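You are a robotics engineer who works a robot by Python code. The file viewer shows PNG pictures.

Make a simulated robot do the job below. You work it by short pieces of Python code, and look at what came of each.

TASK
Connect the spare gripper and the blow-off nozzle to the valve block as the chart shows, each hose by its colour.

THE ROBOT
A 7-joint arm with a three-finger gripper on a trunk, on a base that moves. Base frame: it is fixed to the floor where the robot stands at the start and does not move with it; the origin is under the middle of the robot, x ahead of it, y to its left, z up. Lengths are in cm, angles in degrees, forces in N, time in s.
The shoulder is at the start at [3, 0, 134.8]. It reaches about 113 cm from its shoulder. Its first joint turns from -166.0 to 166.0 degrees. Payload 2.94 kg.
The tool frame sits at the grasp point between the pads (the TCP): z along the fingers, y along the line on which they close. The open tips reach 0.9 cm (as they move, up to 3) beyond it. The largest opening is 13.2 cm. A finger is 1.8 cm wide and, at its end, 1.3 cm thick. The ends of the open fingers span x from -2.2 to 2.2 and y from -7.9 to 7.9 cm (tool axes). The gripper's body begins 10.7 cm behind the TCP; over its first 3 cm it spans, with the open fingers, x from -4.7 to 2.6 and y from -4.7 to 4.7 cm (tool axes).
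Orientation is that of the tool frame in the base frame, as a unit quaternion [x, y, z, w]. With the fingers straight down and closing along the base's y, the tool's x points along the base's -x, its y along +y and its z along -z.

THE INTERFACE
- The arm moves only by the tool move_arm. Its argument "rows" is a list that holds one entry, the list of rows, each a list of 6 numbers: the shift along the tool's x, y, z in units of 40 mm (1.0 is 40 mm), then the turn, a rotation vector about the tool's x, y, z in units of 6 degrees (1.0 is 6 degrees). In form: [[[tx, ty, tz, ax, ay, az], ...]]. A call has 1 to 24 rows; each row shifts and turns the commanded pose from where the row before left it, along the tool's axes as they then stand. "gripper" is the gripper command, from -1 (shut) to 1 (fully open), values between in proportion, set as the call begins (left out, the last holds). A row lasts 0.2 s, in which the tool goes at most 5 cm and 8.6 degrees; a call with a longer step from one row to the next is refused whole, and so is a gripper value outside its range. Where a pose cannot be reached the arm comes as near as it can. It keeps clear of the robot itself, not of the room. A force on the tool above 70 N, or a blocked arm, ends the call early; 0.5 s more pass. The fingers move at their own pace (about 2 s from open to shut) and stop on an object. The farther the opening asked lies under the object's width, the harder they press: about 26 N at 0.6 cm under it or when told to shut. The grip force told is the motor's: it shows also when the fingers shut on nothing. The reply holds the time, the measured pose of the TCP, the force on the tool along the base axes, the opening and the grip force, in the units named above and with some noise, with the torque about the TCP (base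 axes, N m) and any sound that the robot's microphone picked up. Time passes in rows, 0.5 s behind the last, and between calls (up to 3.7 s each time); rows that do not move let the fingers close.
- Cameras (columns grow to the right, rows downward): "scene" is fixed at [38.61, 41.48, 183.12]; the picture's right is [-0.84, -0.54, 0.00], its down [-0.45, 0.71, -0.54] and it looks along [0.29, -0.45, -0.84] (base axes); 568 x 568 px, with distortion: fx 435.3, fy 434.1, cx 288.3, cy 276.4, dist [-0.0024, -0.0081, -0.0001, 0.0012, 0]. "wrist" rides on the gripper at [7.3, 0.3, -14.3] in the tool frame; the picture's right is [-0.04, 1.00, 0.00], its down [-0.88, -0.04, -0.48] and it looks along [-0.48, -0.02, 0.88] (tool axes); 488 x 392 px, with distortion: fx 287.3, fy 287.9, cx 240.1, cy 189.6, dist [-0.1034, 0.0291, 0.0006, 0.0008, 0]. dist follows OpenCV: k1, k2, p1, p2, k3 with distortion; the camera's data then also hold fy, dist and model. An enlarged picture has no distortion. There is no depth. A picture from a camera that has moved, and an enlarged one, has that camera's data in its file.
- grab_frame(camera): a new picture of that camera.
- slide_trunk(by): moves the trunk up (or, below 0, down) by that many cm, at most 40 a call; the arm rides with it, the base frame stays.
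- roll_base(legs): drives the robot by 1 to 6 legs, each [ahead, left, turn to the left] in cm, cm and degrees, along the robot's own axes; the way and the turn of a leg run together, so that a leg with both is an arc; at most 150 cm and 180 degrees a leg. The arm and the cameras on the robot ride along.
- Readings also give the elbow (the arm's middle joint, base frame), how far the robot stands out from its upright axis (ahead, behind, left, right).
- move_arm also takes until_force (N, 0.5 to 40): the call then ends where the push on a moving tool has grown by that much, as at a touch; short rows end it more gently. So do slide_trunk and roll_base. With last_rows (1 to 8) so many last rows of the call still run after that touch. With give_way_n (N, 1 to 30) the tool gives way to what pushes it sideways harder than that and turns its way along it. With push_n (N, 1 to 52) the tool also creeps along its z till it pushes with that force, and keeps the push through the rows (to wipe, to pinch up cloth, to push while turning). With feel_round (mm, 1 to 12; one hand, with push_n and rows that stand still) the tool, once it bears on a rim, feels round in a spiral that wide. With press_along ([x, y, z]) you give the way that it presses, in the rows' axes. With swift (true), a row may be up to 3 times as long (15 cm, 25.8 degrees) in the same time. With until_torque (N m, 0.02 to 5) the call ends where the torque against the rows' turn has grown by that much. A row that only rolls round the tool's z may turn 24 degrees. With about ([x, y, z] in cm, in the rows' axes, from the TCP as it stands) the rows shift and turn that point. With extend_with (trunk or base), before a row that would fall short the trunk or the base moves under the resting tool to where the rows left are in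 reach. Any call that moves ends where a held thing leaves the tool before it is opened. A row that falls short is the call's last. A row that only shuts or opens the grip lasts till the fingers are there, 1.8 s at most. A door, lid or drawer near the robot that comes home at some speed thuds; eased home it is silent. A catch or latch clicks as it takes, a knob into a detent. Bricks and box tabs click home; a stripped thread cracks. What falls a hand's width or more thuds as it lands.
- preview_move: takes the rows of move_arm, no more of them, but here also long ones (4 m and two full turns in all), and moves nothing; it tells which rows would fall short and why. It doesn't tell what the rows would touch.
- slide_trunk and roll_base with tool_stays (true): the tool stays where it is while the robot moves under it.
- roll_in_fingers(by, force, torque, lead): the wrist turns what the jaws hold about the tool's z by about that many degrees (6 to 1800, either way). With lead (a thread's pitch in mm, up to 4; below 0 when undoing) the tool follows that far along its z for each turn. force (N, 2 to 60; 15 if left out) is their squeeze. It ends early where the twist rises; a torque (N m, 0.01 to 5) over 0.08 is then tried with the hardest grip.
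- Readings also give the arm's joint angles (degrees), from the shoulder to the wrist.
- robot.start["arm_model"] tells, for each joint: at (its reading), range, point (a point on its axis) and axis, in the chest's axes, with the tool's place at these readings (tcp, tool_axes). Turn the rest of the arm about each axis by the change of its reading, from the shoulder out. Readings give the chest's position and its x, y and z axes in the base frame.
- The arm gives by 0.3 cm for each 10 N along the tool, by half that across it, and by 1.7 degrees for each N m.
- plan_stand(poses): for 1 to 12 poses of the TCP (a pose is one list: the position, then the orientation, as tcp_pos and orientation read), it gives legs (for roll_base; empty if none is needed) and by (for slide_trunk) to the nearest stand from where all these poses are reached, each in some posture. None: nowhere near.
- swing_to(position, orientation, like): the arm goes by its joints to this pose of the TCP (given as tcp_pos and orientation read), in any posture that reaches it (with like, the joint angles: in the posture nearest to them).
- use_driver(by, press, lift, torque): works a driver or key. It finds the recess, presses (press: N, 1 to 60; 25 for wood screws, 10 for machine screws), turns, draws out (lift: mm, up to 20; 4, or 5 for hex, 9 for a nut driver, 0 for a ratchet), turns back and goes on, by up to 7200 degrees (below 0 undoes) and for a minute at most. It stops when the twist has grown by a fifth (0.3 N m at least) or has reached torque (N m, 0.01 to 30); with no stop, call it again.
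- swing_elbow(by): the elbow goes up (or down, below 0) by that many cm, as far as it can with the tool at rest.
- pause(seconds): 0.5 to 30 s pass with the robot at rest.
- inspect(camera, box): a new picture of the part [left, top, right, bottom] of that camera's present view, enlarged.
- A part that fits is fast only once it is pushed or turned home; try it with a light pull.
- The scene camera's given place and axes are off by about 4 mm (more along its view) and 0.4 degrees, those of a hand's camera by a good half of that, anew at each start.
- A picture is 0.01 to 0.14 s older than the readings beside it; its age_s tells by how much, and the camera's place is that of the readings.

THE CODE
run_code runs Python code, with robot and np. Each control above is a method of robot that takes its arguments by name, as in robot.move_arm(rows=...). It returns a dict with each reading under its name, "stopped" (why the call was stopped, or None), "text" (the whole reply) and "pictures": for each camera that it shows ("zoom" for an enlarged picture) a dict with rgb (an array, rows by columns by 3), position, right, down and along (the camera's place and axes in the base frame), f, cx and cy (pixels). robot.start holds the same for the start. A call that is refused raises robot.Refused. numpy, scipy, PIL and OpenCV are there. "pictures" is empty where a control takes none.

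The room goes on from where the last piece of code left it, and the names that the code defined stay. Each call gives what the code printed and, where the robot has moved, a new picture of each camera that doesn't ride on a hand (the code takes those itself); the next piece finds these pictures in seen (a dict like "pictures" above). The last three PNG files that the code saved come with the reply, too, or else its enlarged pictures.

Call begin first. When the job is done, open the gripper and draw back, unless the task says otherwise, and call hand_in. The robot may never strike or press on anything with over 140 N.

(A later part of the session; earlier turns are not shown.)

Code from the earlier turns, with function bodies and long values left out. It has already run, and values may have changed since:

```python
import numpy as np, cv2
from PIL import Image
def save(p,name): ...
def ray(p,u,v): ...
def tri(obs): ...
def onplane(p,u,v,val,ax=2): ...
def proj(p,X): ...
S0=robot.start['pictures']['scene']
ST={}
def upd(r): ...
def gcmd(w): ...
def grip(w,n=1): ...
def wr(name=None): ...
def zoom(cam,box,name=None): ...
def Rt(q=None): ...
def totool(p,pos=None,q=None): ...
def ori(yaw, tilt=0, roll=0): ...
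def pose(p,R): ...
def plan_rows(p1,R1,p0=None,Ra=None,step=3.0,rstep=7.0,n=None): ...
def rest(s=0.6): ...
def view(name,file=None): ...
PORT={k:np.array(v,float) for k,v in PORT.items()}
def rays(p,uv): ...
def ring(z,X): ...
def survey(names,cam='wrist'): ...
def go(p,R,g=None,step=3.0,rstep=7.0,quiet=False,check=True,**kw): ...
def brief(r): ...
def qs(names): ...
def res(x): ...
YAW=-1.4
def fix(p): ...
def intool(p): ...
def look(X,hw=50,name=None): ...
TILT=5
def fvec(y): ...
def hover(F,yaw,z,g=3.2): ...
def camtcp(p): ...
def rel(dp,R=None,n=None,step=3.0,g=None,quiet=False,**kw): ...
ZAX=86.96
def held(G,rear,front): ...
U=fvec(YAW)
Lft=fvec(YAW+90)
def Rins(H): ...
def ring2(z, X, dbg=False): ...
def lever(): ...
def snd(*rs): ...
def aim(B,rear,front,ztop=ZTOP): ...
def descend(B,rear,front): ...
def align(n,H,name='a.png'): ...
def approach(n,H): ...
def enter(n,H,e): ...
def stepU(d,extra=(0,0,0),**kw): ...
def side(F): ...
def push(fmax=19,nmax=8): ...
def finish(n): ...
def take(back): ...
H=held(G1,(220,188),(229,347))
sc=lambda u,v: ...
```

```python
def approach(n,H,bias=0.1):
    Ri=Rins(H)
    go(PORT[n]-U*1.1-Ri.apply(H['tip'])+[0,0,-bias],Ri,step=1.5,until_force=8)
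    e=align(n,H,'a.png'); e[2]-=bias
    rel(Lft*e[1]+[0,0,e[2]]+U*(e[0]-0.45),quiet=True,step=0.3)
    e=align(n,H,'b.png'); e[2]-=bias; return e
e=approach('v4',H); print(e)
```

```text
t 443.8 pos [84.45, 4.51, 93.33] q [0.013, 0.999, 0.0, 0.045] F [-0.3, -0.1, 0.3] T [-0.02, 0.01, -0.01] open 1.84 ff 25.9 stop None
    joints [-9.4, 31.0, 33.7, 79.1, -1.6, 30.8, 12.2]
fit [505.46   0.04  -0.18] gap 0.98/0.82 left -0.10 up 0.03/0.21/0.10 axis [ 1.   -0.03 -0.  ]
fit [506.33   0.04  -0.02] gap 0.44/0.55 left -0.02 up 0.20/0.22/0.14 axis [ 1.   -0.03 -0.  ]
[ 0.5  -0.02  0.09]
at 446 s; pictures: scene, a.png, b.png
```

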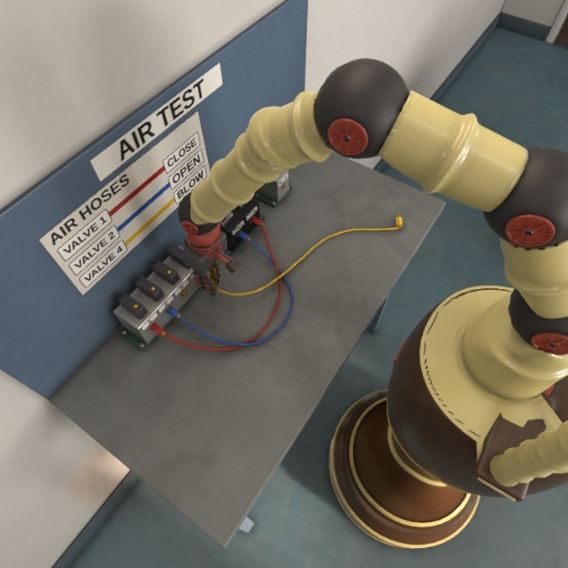

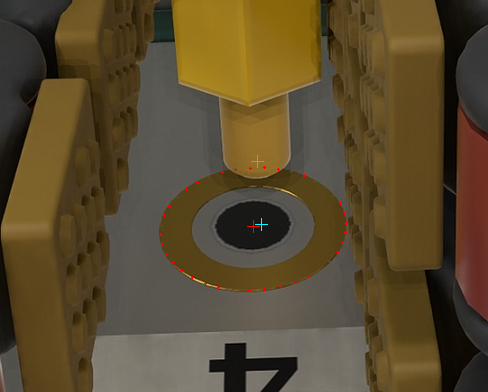

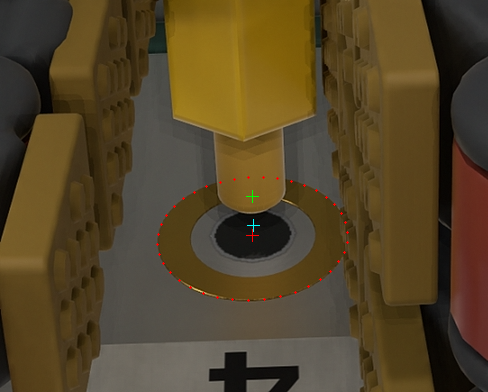

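```python
ST['snap']=False
e[1]=0.02
e=enter('v4',H,e)
if e[0]<-0.5:
    push(); align('v4',H,'b.png')
print(ST['snap'])
```

```text
t 448.5 pos [85.9, 4.3, 93.22] q [0.012, 0.999, 0.002, 0.042] F [-5.3, 1.4, 0.1] T [0.05, 0.11, 0.1] open 1.84 ff 25.8 stop None
fit [444.77  -0.08   0.12] gap -0.71/-0.64 left 0.01 up 0.24/0.12/0.21 axis [ 1.   -0.02 -0.  ]
[-4.77, 2.19, 0.44]
0.25 [86.18, 4.29, 93.3] [-3.44, 1.3, -1.66] [0.01, 0.1, 0.05] []
0.25 [86.32, 4.29, 93.2] [-6.99, 0.81, 2.08] [0.0, 0.09, 0.02] []
0.25 [86.44, 4.27, 93.26] [-10.34, 1.13, 1.98] [0.03, 0.15, 0.04] []
0.25 [86.48, 4.28, 93.23] [-12.96, 0.23, 2.25] [-0.04, 0.22, -0.02] []
0.25 [86.72, 4.2, 93.27] [-11.46, 0.77, -0.55] [-0.01, 0.28, 0.08] ['heard: snap']
fit [208.85   0.     0.3 ] gap -1.62/-1.41 left 0.02 up 0.33/0.03/0.20 axis [ 1.   -0.03 -0.02]
True
at 456 s; pictures: scene, a.png, b.png
```

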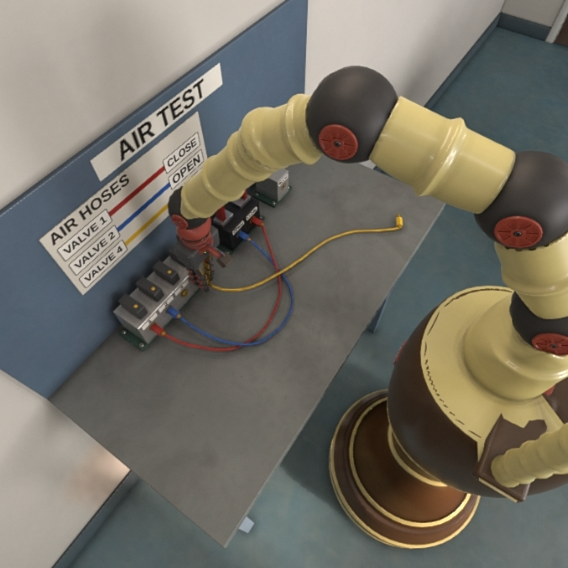

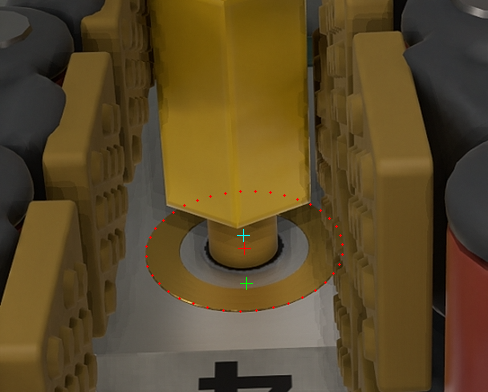

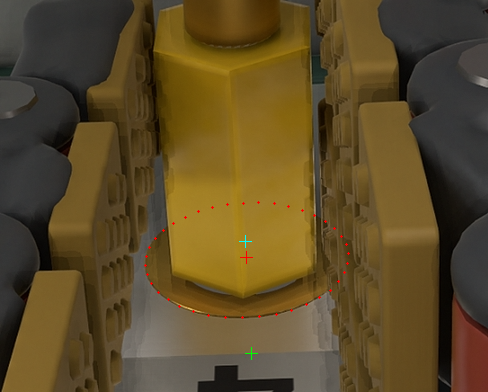

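```python
finish('v4')
SZ=zoom('scene',[370,195,425,250],'c.png')
```

```text
0.25 [86.74, 4.2, 93.28] [-16.1, 0.36, 0.37] [-0.04, 0.36, 0.09] []
-0.73 [86.7, 4.19, 93.23] [-1.36, -1.01, 0.32] [0.02, 0.13, 0.09] []
-0.17 [86.7, 4.2, 93.24] [-0.51, -1.62, -2.79] [0.03, 0.16, 0.06] []
-0.17 [86.68, 4.2, 93.22] [3.03, -2.3, -3.39] [-0.04, 0.06, 0.02] []
-0.17 [86.7, 4.11, 93.14] [5.91, 0.58, -3.13] [0.03, -0.01, 0.07] []
-0.17 [86.67, 4.13, 93.13] [9.64, -2.03, -4.3] [-0.06, -0.08, -0.04] []
0.44 [86.68, 4.13, 93.15] [0.99, -0.42, 1.31] [-0.04, -0.12, 0.04] []
t 466.8 pos [86.67, 4.27, 93.0] q [0.012, 0.999, 0.0, 0.047] F [0.1, 0.2, -0.5] T [0.0, 0.0, 0.01] open 3.18 ff 0.1 stop None
    ['mean force: [0.57, 0.04, 0.83]']
t 470.8 pos [85.27, 4.27, 100.16] q [0.012, 0.999, 0.0, 0.047] F [1.0, 0.1, 0.0] T [0.02, 0.06, -0.02] open 3.18 ff 0.1 stop None
at 471 s; pictures: scene, a.png, b.png, c.png
```

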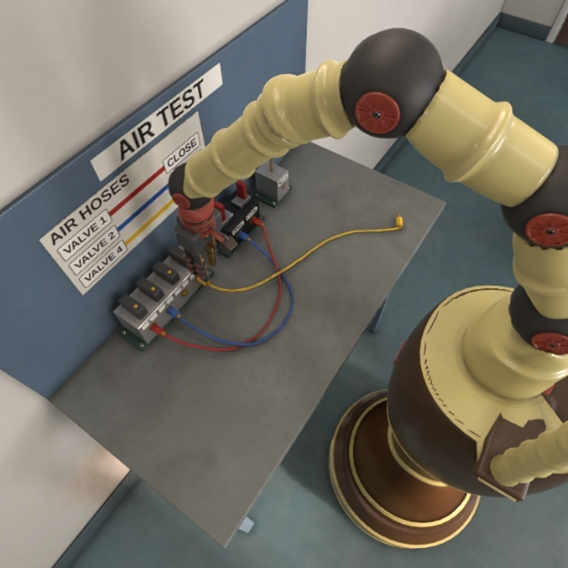

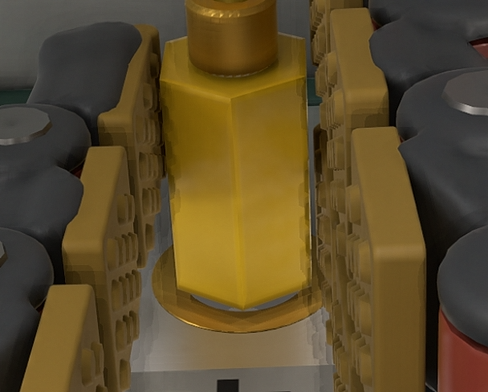

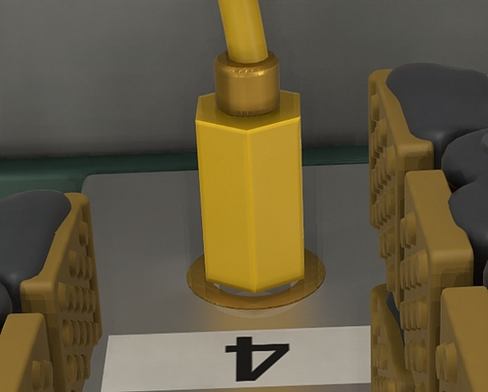

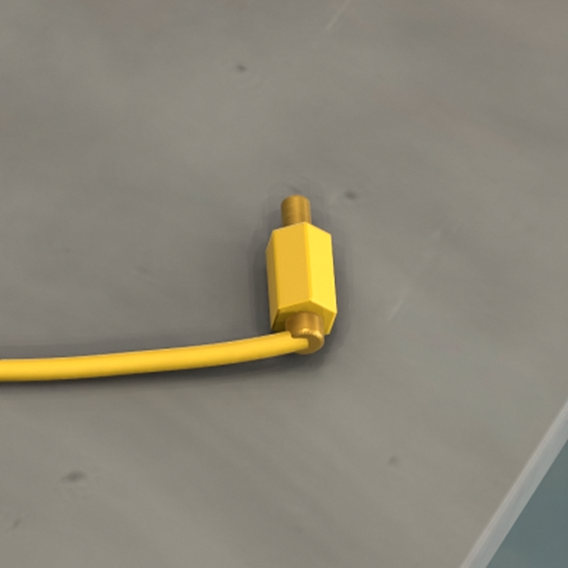

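```python
sc=lambda u,v:(370+u*55/568,195+v*55/568)
a=onplane(S0,*sc(306,335),ZAX); b=onplane(S0,*sc(295,203),ZAX); print(a,b)
yw=np.degrees(np.arctan2(*(b-a)[1::-1])); print(yw)
c=a+(b-a)*0.5
go([76,-10,106],ori(-20,TILT),quiet=True)
go([c[0],c[1],101],ori(yw,TILT),g=3.2,quiet=True)
go([c[0],c[1],92.5],ori(yw,TILT)); rest()
wr('b.png'); B1=fix(zoom('wrist',[170,70,310,182],'c.png'))
```

```text
[ 53.76 -40.95  86.96] [ 56.   -45.11  86.96]
-61.71513071440582
t 478.1 pos [54.71, -43.07, 92.56] q [0.514, 0.857, -0.022, 0.037] F [0.2, 0.6, -0.8] T [0.03, 0.02, -0.01] open 3.18 ff 0.0 stop None
    joints [47.1, 16.8, 42.6, 97.8, -3.9, 17.9, 18.5]
at 479 s; pictures: scene, b.png, c.png
```

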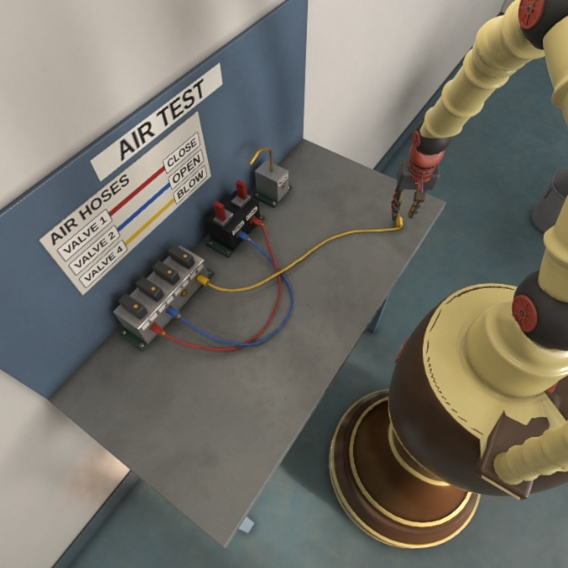

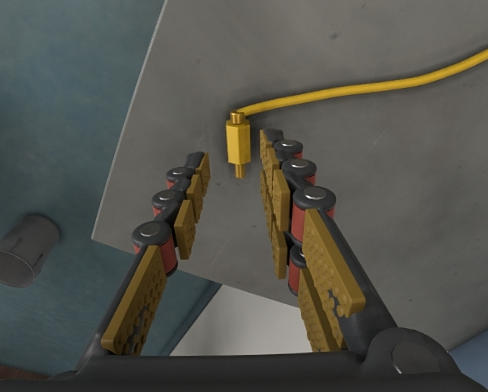

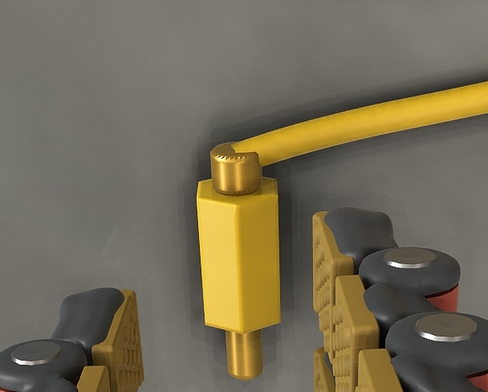

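```python
FWD=1.0
B2=descend(B1,(238,205),(244,333)); print(camtcp(B2)[0],ST['joint angles'])
B2=fix(zoom('wrist',[170,90,310,202],'a.png'))
```

```text
len 2.80 yaw -61.7 (tool -61.8) front [ 55.64 -44.15  87.88] shift [ 0.4  -0.15  0.  ] tcp [ 54.77 -43.12  92.52]
t 480.1 pos [55.16, -43.23, 90.05] q [0.514, 0.857, -0.022, 0.037] F [0.5, -0.1, 0.7] T [0.02, 0.01, -0.02] open 3.18 ff 0.0 stop None
t 482.5 pos [55.26, -43.17, 89.25] q [0.514, 0.857, -0.022, 0.037] F [0.8, -0.3, -0.3] T [-0.02, 0.02, 0.01] open 3.18 ff 0.0 stop stopped in row 9: the force on the tool changed by as much as was asked; the commanded pose now lies on the row's line, as far along as the tool got
    ["stopped in row 9: the force on the tool changed by as much as was asked; the commanded pose now lies on the row's line, as far along as the tool got"]
[55.12, -43.08, 89.2] [0.18, -0.26, 0.03]
[ 55.15 -43.23  89.05] [46.9, 20.8, 44.0, 95.1, -4.6, 15.2, 19.5]
at 483 s; pictures: scene, a.png
```

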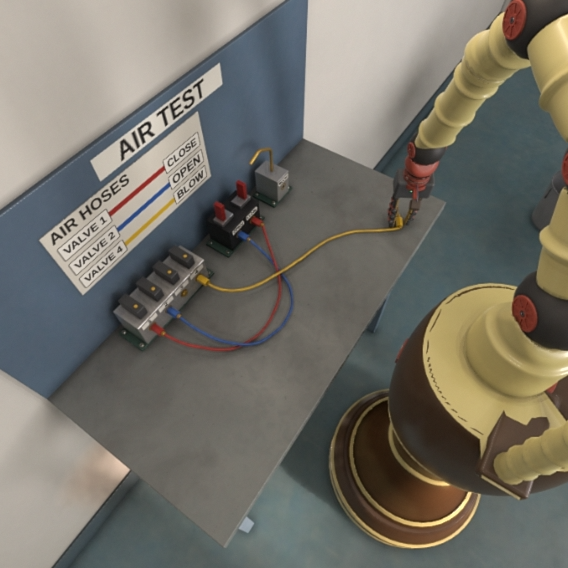

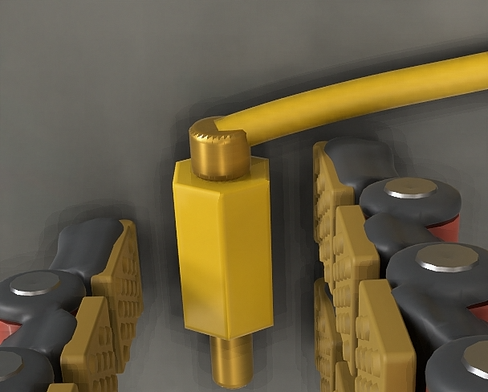

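```python
grip(0.0); rest(.5)
rel([0,0,2],step=1.0)
go([66,-43,91.2],ori(-100,TILT),step=1.2,rstep=4)
rest(); wr('a.png'); B2=fix(zoom('wrist',[170,90,310,202],'b.png'))
```

```text
t 484.5 pos [55.17, -43.18, 89.22] q [0.511, 0.858, -0.026, 0.039] F [0.0, 0.7, 0.1] T [-0.02, 0.02, -0.03] open 1.81 ff 25.8 stop None
    ['mean force: [0.08, -0.11, 0.22]']
t 485.9 pos [55.2, -43.14, 91.15] q [0.511, 0.858, -0.026, 0.039] F [0.2, 0.4, -0.4] T [0.01, -0.06, -0.01] open 1.81 ff 25.6 stop None
t 488.4 pos [66.07, -43.01, 91.16] q [0.764, 0.644, -0.032, 0.028] F [-0.3, -0.7, -0.1] T [-0.02, -0.02, -0.01] open 1.81 ff 25.6 stop None
    joints [37.7, 26.0, 40.3, 82.5, -8.5, 28.9, 69.5]
at 489 s; pictures: scene, a.png, b.png
```

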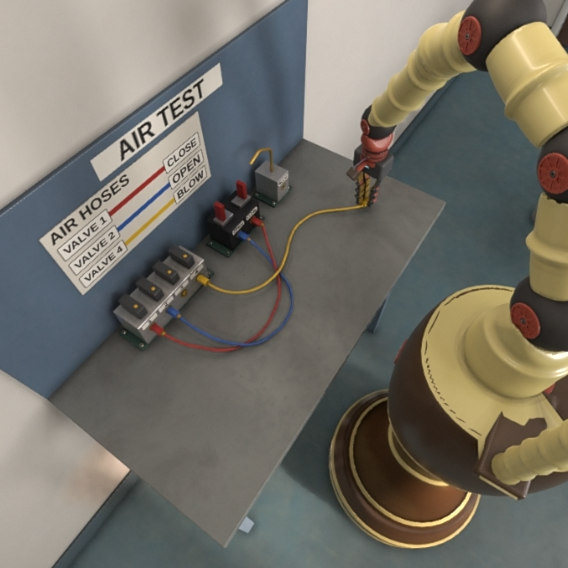

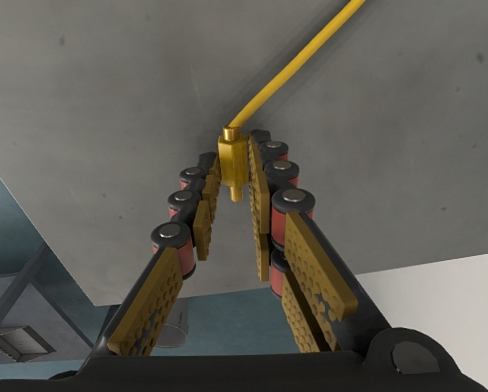

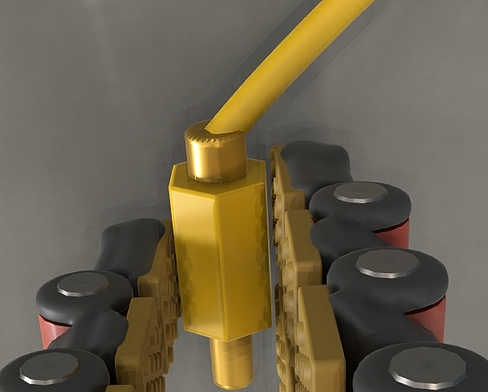

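```python
go([62,-43,90.4],ori(-132,TILT),step=1.2,rstep=4)
r=rel([0,0,-1.5],step=0.15,until_force=3)
rel([0,0,0.08],quiet=True)
grip(3.2); rest(1.5)
wr('a.png'); B2=fix(zoom('wrist',[170,90,310,202],'b.png'))
```

```text
t 491.0 pos [62.11, -43.13, 90.57] q [0.912, 0.408, -0.044, 0.016] F [0.7, -0.9, 0.4] T [-0.03, -0.02, 0.04] open 1.81 ff 26.0 stop None
    joints [39.7, 24.2, 42.6, 83.6, -10.6, 30.3, 101.4]
t 493.6 pos [62.1, -43.11, 89.29] q [0.911, 0.409, -0.045, 0.016] F [0.5, 0.1, -0.6] T [-0.01, -0.02, 0.0] open 1.81 ff 26.5 stop stopped in row 10: the force on the tool changed by as much as was asked; the commanded pose now lies on the row's line, as far along as the tool got
    ["stopped in row 10: the force on the tool changed by as much as was asked; the commanded pose now lies on the row's line, as far along as the tool got"]
t 494.9 pos [61.97, -43.1, 89.3] q [0.912, 0.408, -0.042, 0.017] F [-0.4, 0.1, 0.4] T [0.01, 0.0, -0.03] open 3.24 ff 0.1 stop None
    ['mean force: [0.2, -0.19, -0.02]']
at 496 s; pictures: scene, a.png, b.png
```

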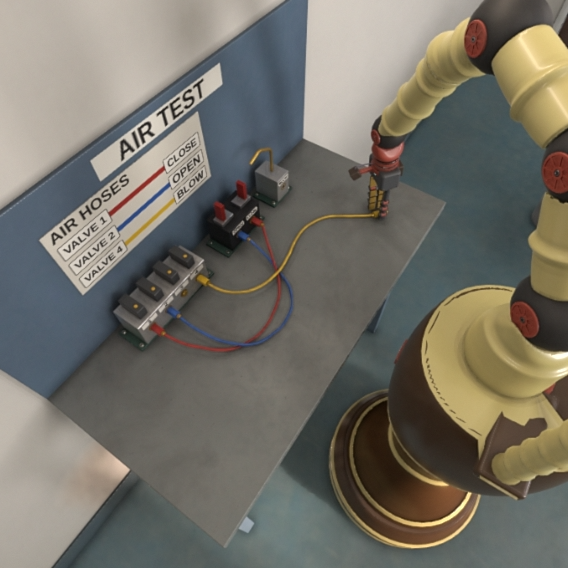

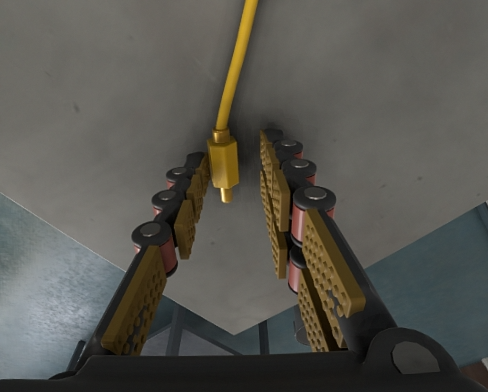

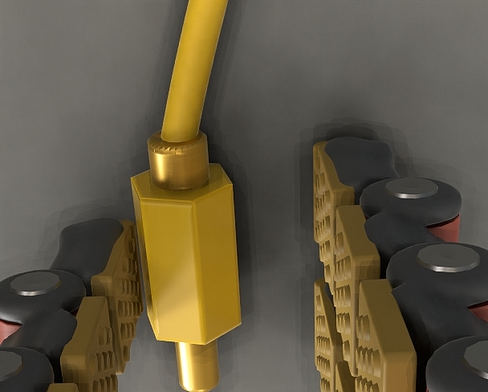

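```python
FWD=2.3
d,yw,t=aim(B2,(187,206),(199,346))
f=fvec(-132); rel(f*(d@f)+[0,0,-0.05],step=0.4); rest(1)
B2=fix(zoom('wrist',[180,120,300,216],'a.png'))
```

```text
len 2.76 yaw -131.4 (tool -131.7) front [ 60.7  -43.77  87.88] shift [0.3  1.16 0.  ] tcp [ 61.92 -43.2   89.33]
t 497.4 pos [62.67, -42.33, 89.26] q [0.912, 0.408, -0.042, 0.017] F [0.0, -0.6, 0.1] T [0.02, -0.02, 0.01] open 3.24 ff 0.1 stop None
at 498 s; pictures: scene, a.png
```

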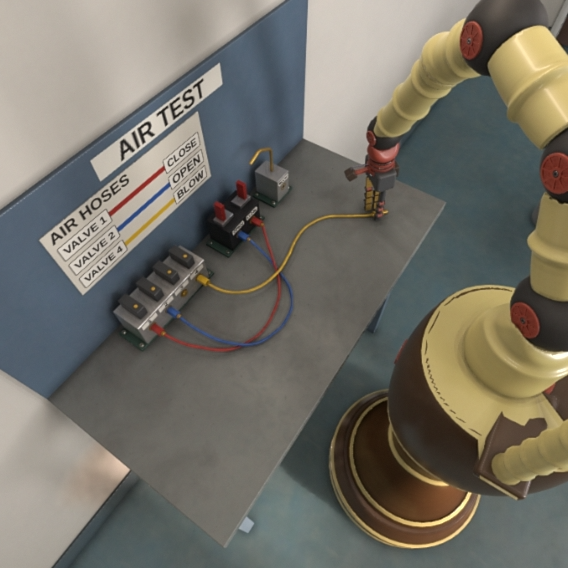

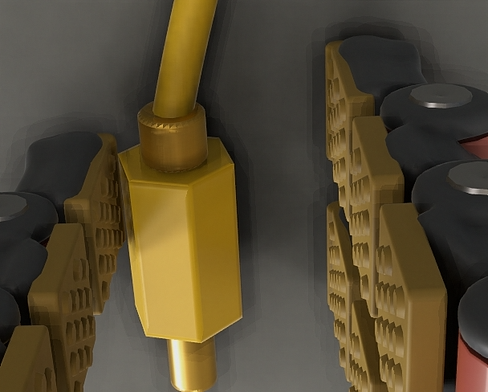

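```python
G1=take(0.0)
```

```text
t 499.6 pos [62.67, -42.31, 89.35] q [0.912, 0.408, -0.042, 0.016] F [0.2, 0.5, 0.1] T [0.0, -0.03, 0.0] open 1.82 ff 25.7 stop None
    ['mean force: [0.04, -0.1, -0.08]']
t 501.3 pos [62.64, -42.53, 93.38] q [0.912, 0.407, -0.042, 0.016] F [-0.1, -0.8, -0.1] T [-0.01, 0.02, 0.01] open 1.82 ff 25.9 stop None
at 502 s; pictures: scene, a.png, b.png
```

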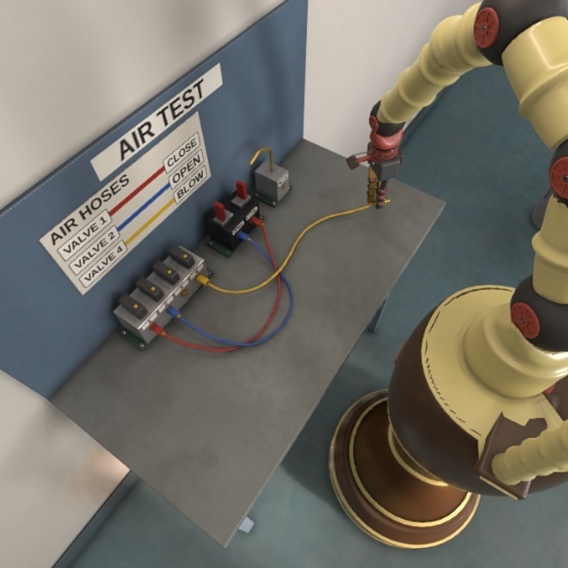

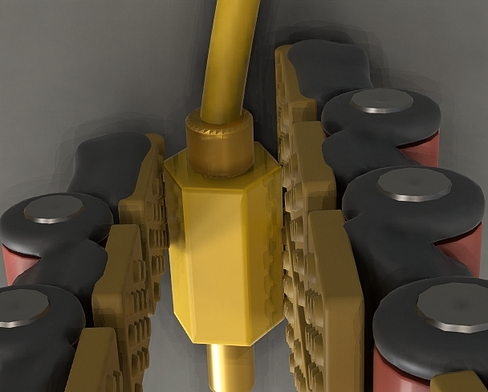

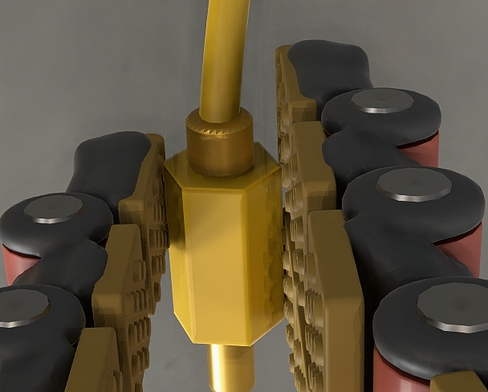

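```python
H=held(G1,(222,194),(229,349))
go([63,-32,112],ori(-110,TILT),step=1.5,rstep=4,quiet=True)
go([64,-10,128],ori(-70,TILT),step=1.5,rstep=4)
rest(1)
save(robot.grab_frame(camera='scene')['pictures']['scene'],'a.png')
go([62,-18,116],ori(-60,TILT),step=1.5,rstep=4)
rest(1)
```

```text
len 2.8014267101770898 {'F': array([-2.26, -0.01,  2.5 ]), 'ax': array([-1.  , -0.01,  0.09]), 'tip': array([-3.75, -0.02,  2.63])} tcp z 89.24164087176128
t 510.4 pos [63.69, -10.0, 127.96] q [0.573, 0.818, -0.024, 0.038] F [-0.3, 0.4, 0.7] T [-0.01, 0.03, -0.01] open 1.82 ff 25.9 stop None
    joints [2.8, -15.1, 26.3, 104.2, -5.3, 62.3, 69.6]
t 514.3 pos [62.05, -18.03, 115.99] q [0.5, 0.865, -0.024, 0.034] F [0.0, -0.4, -0.7] T [-0.03, 0.0, 0.0] open 1.82 ff 25.5 stop None
    joints [14.4, -12.2, 34.1, 109.6, -5.1, 45.4, 49.3]
at 515 s; pictures: scene, a.png
```

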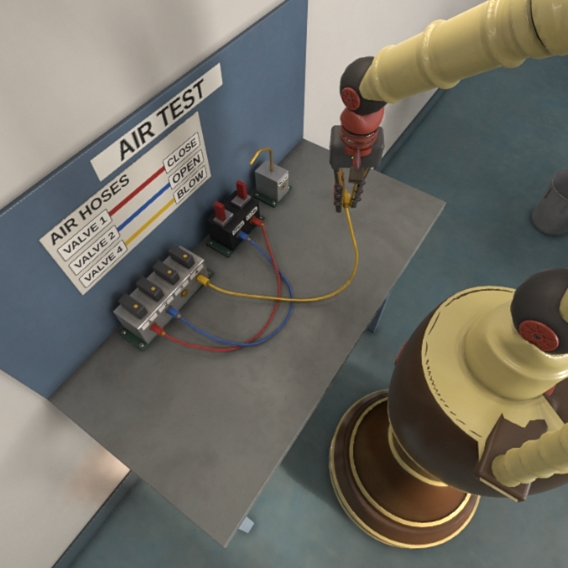

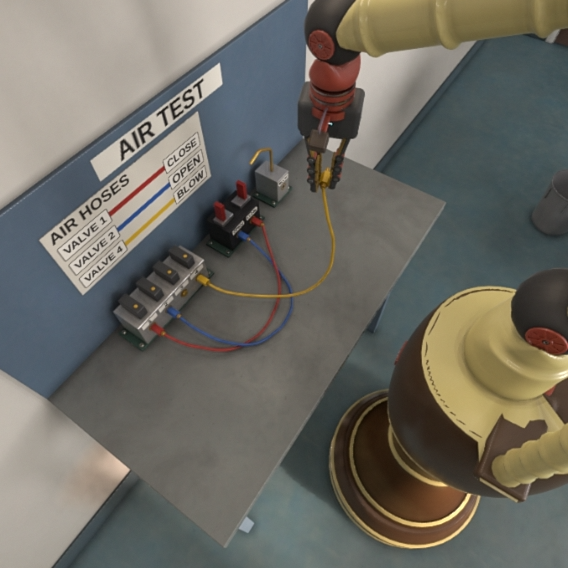

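```python
go([68,-28,105],ori(-35,TILT),step=1.5,rstep=4,quiet=True)
go([76,-33,98],ori(-12,TILT),step=1.2,rstep=4,quiet=True)
go([81,-33.4,95.5],ori(YAW,TILT),step=1.2,rstep=4)
rest(1); G3=fix(zoom('wrist',[180,120,300,216],'c.png'))
e=approach('BLOW',H,bias=0.15); print(e)
```

```text
t 523.0 pos [80.99, -33.46, 95.79] q [0.01, 0.999, -0.001, 0.047] F [0.2, 0.1, -0.2] T [-0.01, -0.05, 0.0] open 1.82 ff 26.0 stop None
    joints [25.6, 29.8, 34.7, 74.7, 3.9, 35.8, -27.4]
t 525.7 pos [83.35, -33.28, 93.45] q [0.006, 0.999, -0.001, 0.04] F [0.3, 0.4, -0.3] T [0.01, 0.0, 0.02] open 1.82 ff 26.0 stop None
    joints [24.6, 35.0, 33.5, 70.2, 3.0, 36.7, -26.1]
fit [589.34  -0.02  -0.08] gap 1.03/1.00 left -0.10 up 0.14/0.22/0.26 axis [ 1.   -0.02 -0.01]
fit [415.32   0.04  -0.26] gap 0.56/0.46 left -0.01 up -0.05/0.21/0.22 axis [ 1.   -0.03 -0.01]
[ 0.51 -0.01 -0.05]
at 527 s; pictures: scene, c.png, a.png, b.png
```

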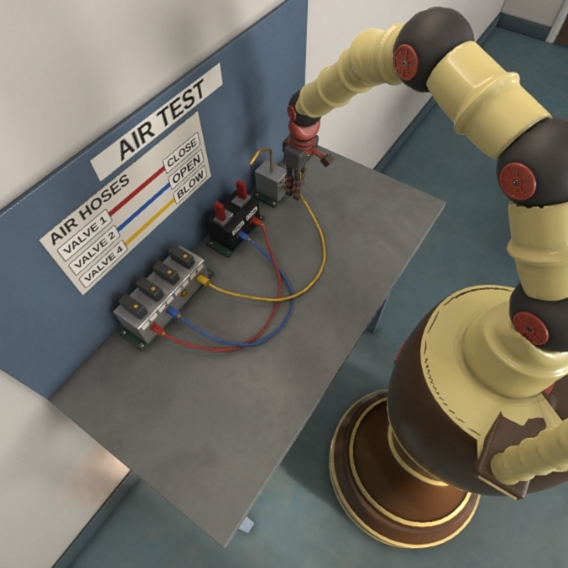

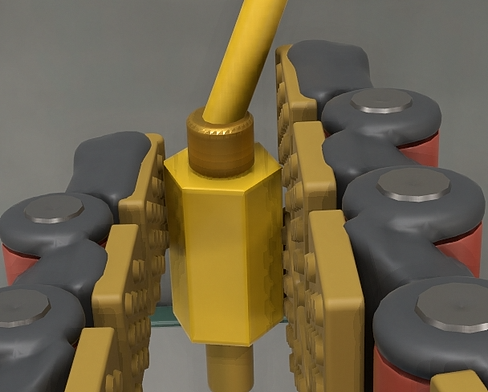

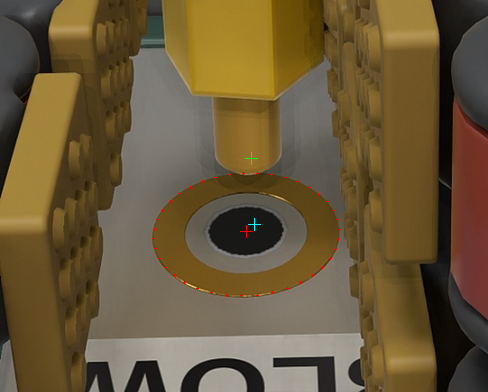

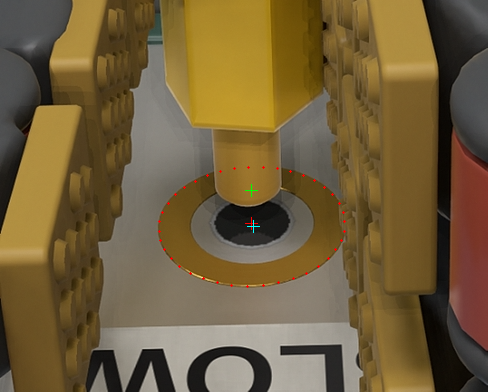

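```python
ST['snap']=False
e[1]=0.05
e=enter('BLOW',H,e)
if e[0]<-0.5:
    push(); align('BLOW',H,'b.png')
print(ST['snap'])
SZ=zoom('scene',[240,130,320,210],'c.png')
```

```text
t 529.9 pos [84.46, -33.45, 93.36] q [0.008, 0.999, -0.003, 0.041] F [-4.2, 0.4, 2.3] T [-0.06, 0.0, 0.0] open 1.82 ff 25.1 stop stopped in row 10: the force on the tool changed by as much as was asked; the commanded pose now lies on the row's line, as far along as the tool got
    ["stopped in row 10: the force on the tool changed by as much as was asked; the commanded pose now lies on the row's line, as far along as the tool got"]
fit [461.02  -0.12  -0.06] gap -0.21/-0.20 left -0.03 up 0.07/0.13/0.17 axis [ 1.   -0.03 -0.01]
[-3.15, 0.19, 2.45]
False
at 530 s; pictures: scene, a.png, c.png
```

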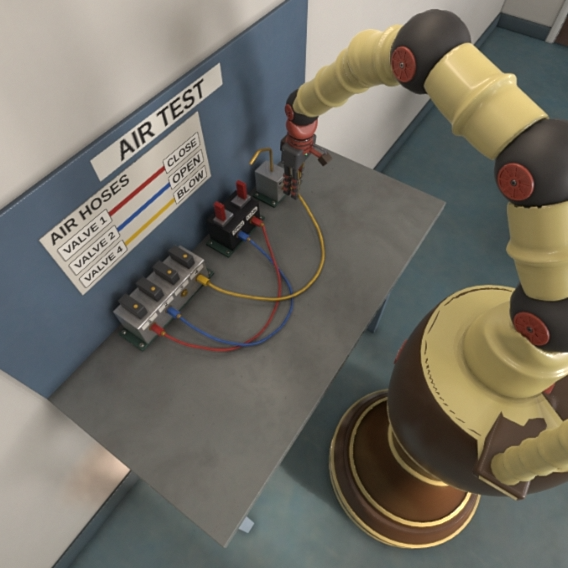

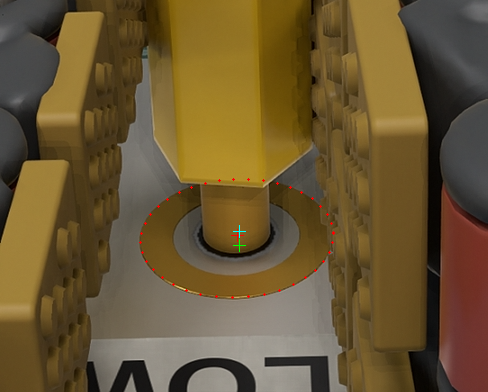

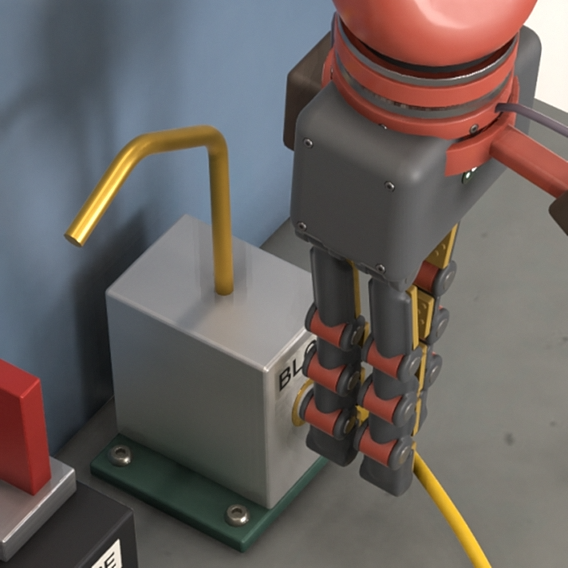

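```python
F=stepU(0.0,np.array([0,0,0.13]))
F=stepU(0.3,side(F),until_force=7)
F=stepU(0.25,side(F),until_force=7)
e=align('BLOW',H,'a.png')
if e[0]<-0.5:
    push(); align('BLOW',H,'b.png')
print(ST['snap'])
```

```text
0.00 [84.52, -33.5, 93.46] [-0.53, 0.14, -1.68] [0.0, 0.04, -0.01] []
0.30 [84.63, -33.42, 93.52] [-3.0, -0.18, 0.49] [0.0, 0.08, 0.01] []
0.25 [85.0, -33.48, 93.41] [-2.95, -0.34, 0.77] [-0.03, 0.04, -0.01] []
fit [417.54   0.08   0.06] gap -0.75/-0.74 left -0.02 up 0.10/0.04/0.13 axis [ 1.   -0.02 -0.01]
0.25 [85.22, -33.39, 93.39] [-5.27, 0.18, 1.72] [0.07, 0.05, 0.0] []
0.25 [85.2, -33.59, 93.41] [-7.98, 1.5, 2.27] [0.02, 0.12, 0.04] []
0.25 [85.32, -33.55, 93.33] [-9.98, -1.62, 0.58] [-0.03, 0.21, -0.08] []
0.25 [85.69, -33.49, 93.49] [-8.78, -1.19, -0.37] [-0.05, 0.22, -0.04] ['heard: snap']
fit [215.73   0.     0.  ] gap -1.48/-1.43 left -0.03 up 0.11/0.11/0.05 axis [ 1.   -0.03 -0.01]
True
at 541 s; pictures: scene, a.png, b.png
```

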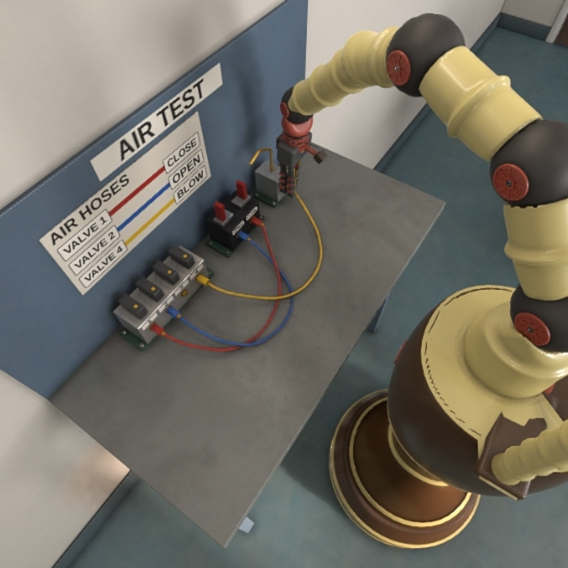

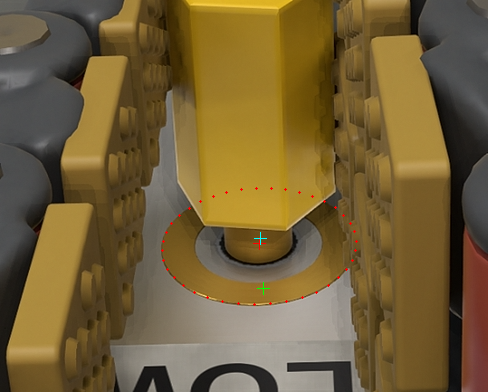

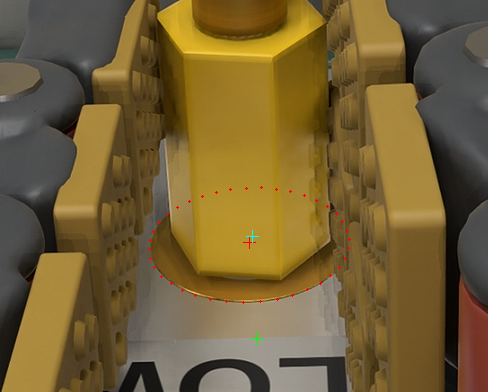

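```python
finish('BLOW')
go([76,-30,108],ori(0,0),g=3.2,quiet=True)
go([68,-30,116],ori(0,0),g=13.2)
SZ=zoom('scene',[130,160,340,370],'c.png')
```

```text
0.25 [85.75, -33.47, 93.37] [-12.18, -0.26, 1.44] [-0.02, 0.24, -0.06] []
0.25 [85.76, -33.48, 93.38] [-15.44, -1.03, 0.82] [-0.03, 0.24, -0.05] []
-0.70 [85.73, -33.49, 93.34] [-1.7, 1.48, -0.82] [0.05, 0.1, 0.06] []
-0.17 [85.72, -33.48, 93.32] [5.97, 0.52, -4.08] [-0.02, -0.02, 0.01] []
-0.17 [85.7, -33.45, 93.33] [8.63, -0.72, -3.72] [-0.02, -0.08, 0.01] []
0.39 [85.72, -33.45, 93.35] [-0.81, 0.1, -0.19] [0.03, 0.03, -0.04] []
t 550.6 pos [85.9, -33.52, 93.38] q [0.007, 0.999, -0.002, 0.043] F [-1.1, 0.0, 1.0] T [-0.03, 0.05, 0.01] open 3.23 ff 0.0 stop None
    ['mean force: [-2.72, -0.71, 0.56]']
t 554.5 pos [84.35, -33.44, 100.45] q [0.007, 0.999, -0.001, 0.044] F [0.7, -0.1, 0.6] T [-0.03, 0.01, 0.01] open 3.2 ff 0.0 stop None
t 558.5 pos [67.88, -29.74, 115.94] q [0.001, 1.0, 0.001, 0.0] F [0.4, -0.5, -0.9] T [0.0, 0.05, -0.06] open 12.09 ff 0.1 stop None
    joints [27.2, 3.0, 30.8, 93.5, 0.2, 52.7, -27.0]
at 559 s; pictures: scene, a.png, b.png, c.png
```

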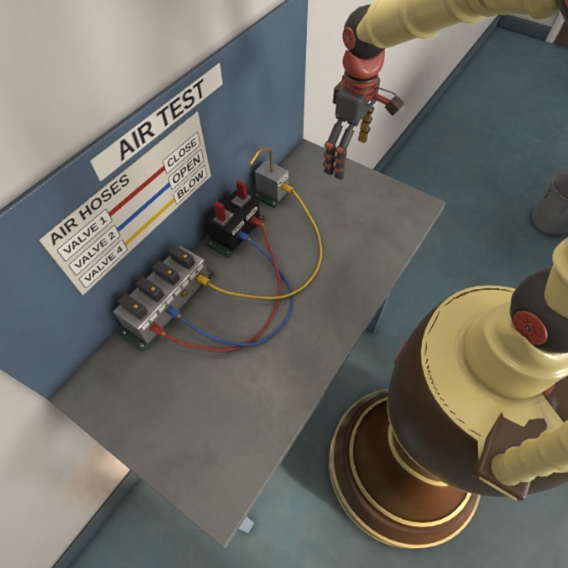

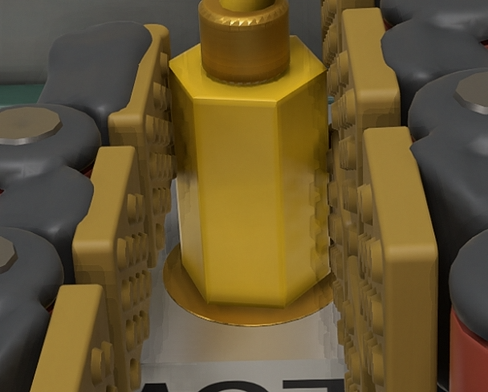

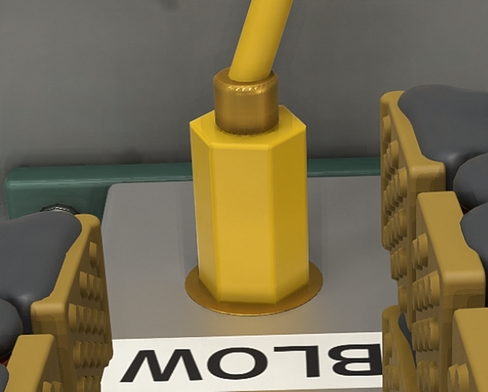

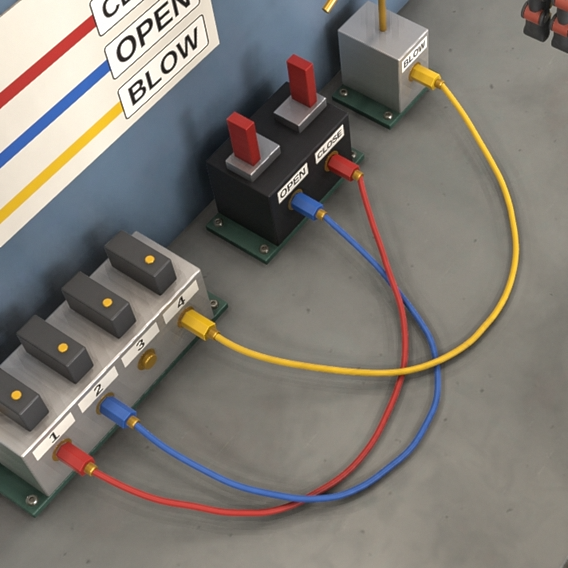

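```python
tiles=[]
go([78,-28,112],ori(60,0),g=7,quiet=True)
for n in ['BLOW','CLOSE','OPEN','v4','v2','v1']:
    P=PORT[n]
    go([P[0]-3.5,P[1]+3.0,110 if n in('BLOW','CLOSE') else 107],ori(90+YAW,0),quiet=True); rest(0.5)
    z=look(P-U*1.2,32); tiles.append(cv2.resize(np.asarray(z['rgb']).astype(np.uint8),(488,392)))
    globals()['TZ_'+n]=z
    im=tiles[-1]; cv2.putText(im,n,(10,30),cv2.FONT_HERSHEY_SIMPLEX,1,(255,255,255),2)
Image.fromarray(np.vstack([np.hstack(tiles[:3]),np.hstack(tiles[3:])])).save('a.png')
go([70,10,115],ori(40,0),quiet=True);
```

```text
at 577 s; pictures: scene, a.png
```

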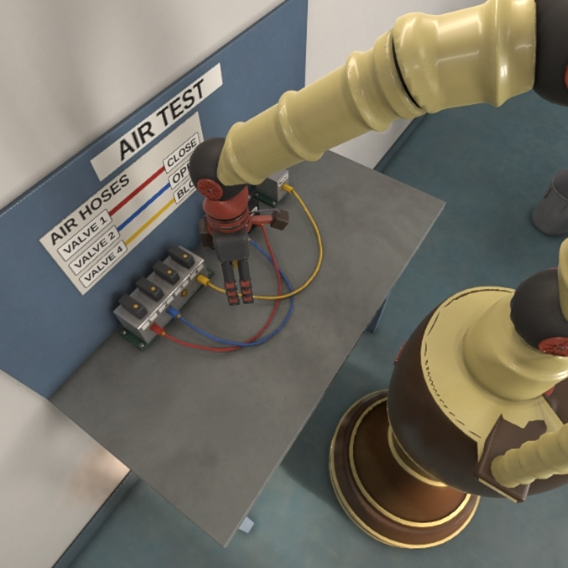

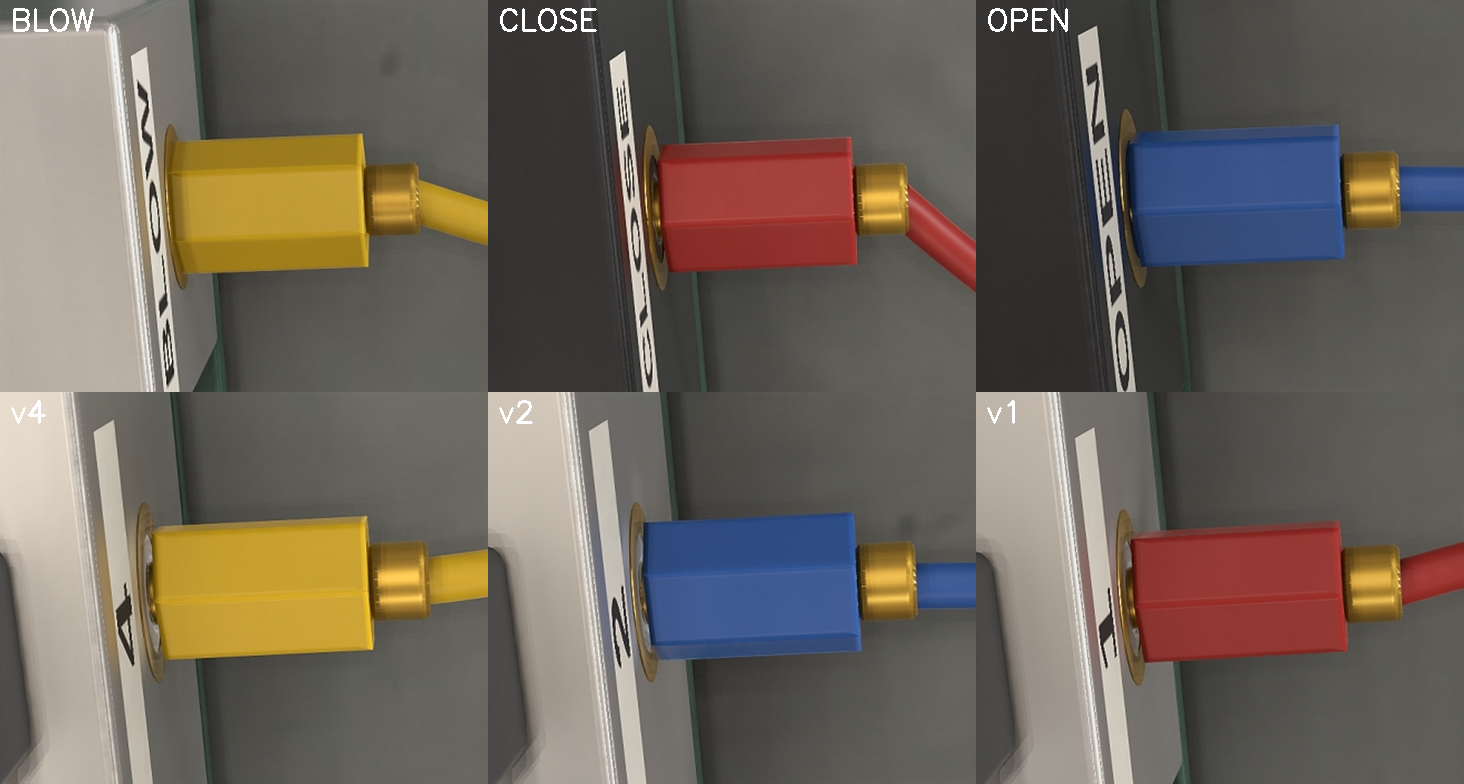

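```python
def reseat(n):
    P=PORT[n]; T=P-U*2.85+[0,0,2.22]
    go(T+[-1,0,8],ori(YAW,TILT),g=3.2,quiet=True)
    go(T+[0,0,3],ori(YAW,TILT),quiet=True,step=1.5)
    r=go(T,ori(YAW,TILT),quiet=True,step=0.4,until_force=4)
    if r['stopped']: return
    grip(0,1); r=rest(.5); F=np.array(r['mean force']); print(n,F,r['opening'])
    a=fix(zoom('wrist',[190,140,290,220]))
    for i in range(7):
        F=stepU(0.22,side(F))
        if -F@U>18: break
    b=fix(zoom('wrist',[190,140,290,220]))
    stepU((F@U)/21,(0,0,-0.12))
    grip(3.2,1)
    rel(-U*0.5,quiet=True,until_force=8); rel(-U*1+np.array([0,0,7]),step=1.5,quiet=True,until_force=8)
    return np.hstack([a['rgb'],b['rgb']]).astype(np.uint8)
im=reseat('v1')
if im is not None: Image.fromarray(im).save('a.png')
```

```text
t 583.9 pos [86.81, 20.71, 93.27] q [0.011, 0.999, 0.003, 0.043] F [-0.2, 2.3, 0.9] T [0.05, 0.03, 0.13] open 1.84 ff 25.3 stop None
    ['mean force: [0.06, 0.89, -0.19]']
v1 [-0.39  2.76 -0.09] 1.84
0.22 [86.83, 20.7, 93.29] [-4.29, 3.58, -0.16] [0.11, 0.07, 0.16] []
0.22 [86.83, 20.72, 93.27] [-7.49, 1.71, 2.28] [0.08, 0.13, 0.11] []
0.22 [87.11, 20.75, 93.39] [-11.12, 3.6, 1.87] [0.14, 0.21, 0.1] []
0.22 [87.12, 20.76, 93.4] [-14.92, 2.99, 3.09] [0.06, 0.28, 0.12] []
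0.22 [87.13, 20.76, 93.41] [-17.55, 2.19, 2.1] [0.06, 0.3, 0.11] []
0.22 [87.16, 20.77, 93.41] [-24.37, 0.17, 5.13] [0.04, 0.46, 0.16] []
-1.16 [87.09, 20.79, 93.35] [3.06, -1.38, -5.17] [0.03, 0.14, -0.03] []
t 597.1 pos [87.05, 20.84, 93.36] q [0.011, 0.999, -0.003, 0.042] F [0.1, 0.6, 0.5] T [-0.01, -0.03, 0.0] open 3.19 ff 0.0 stop None
    ['mean force: [-0.42, -0.38, 0.11]']
at 601 s; pictures: scene, a.png
```

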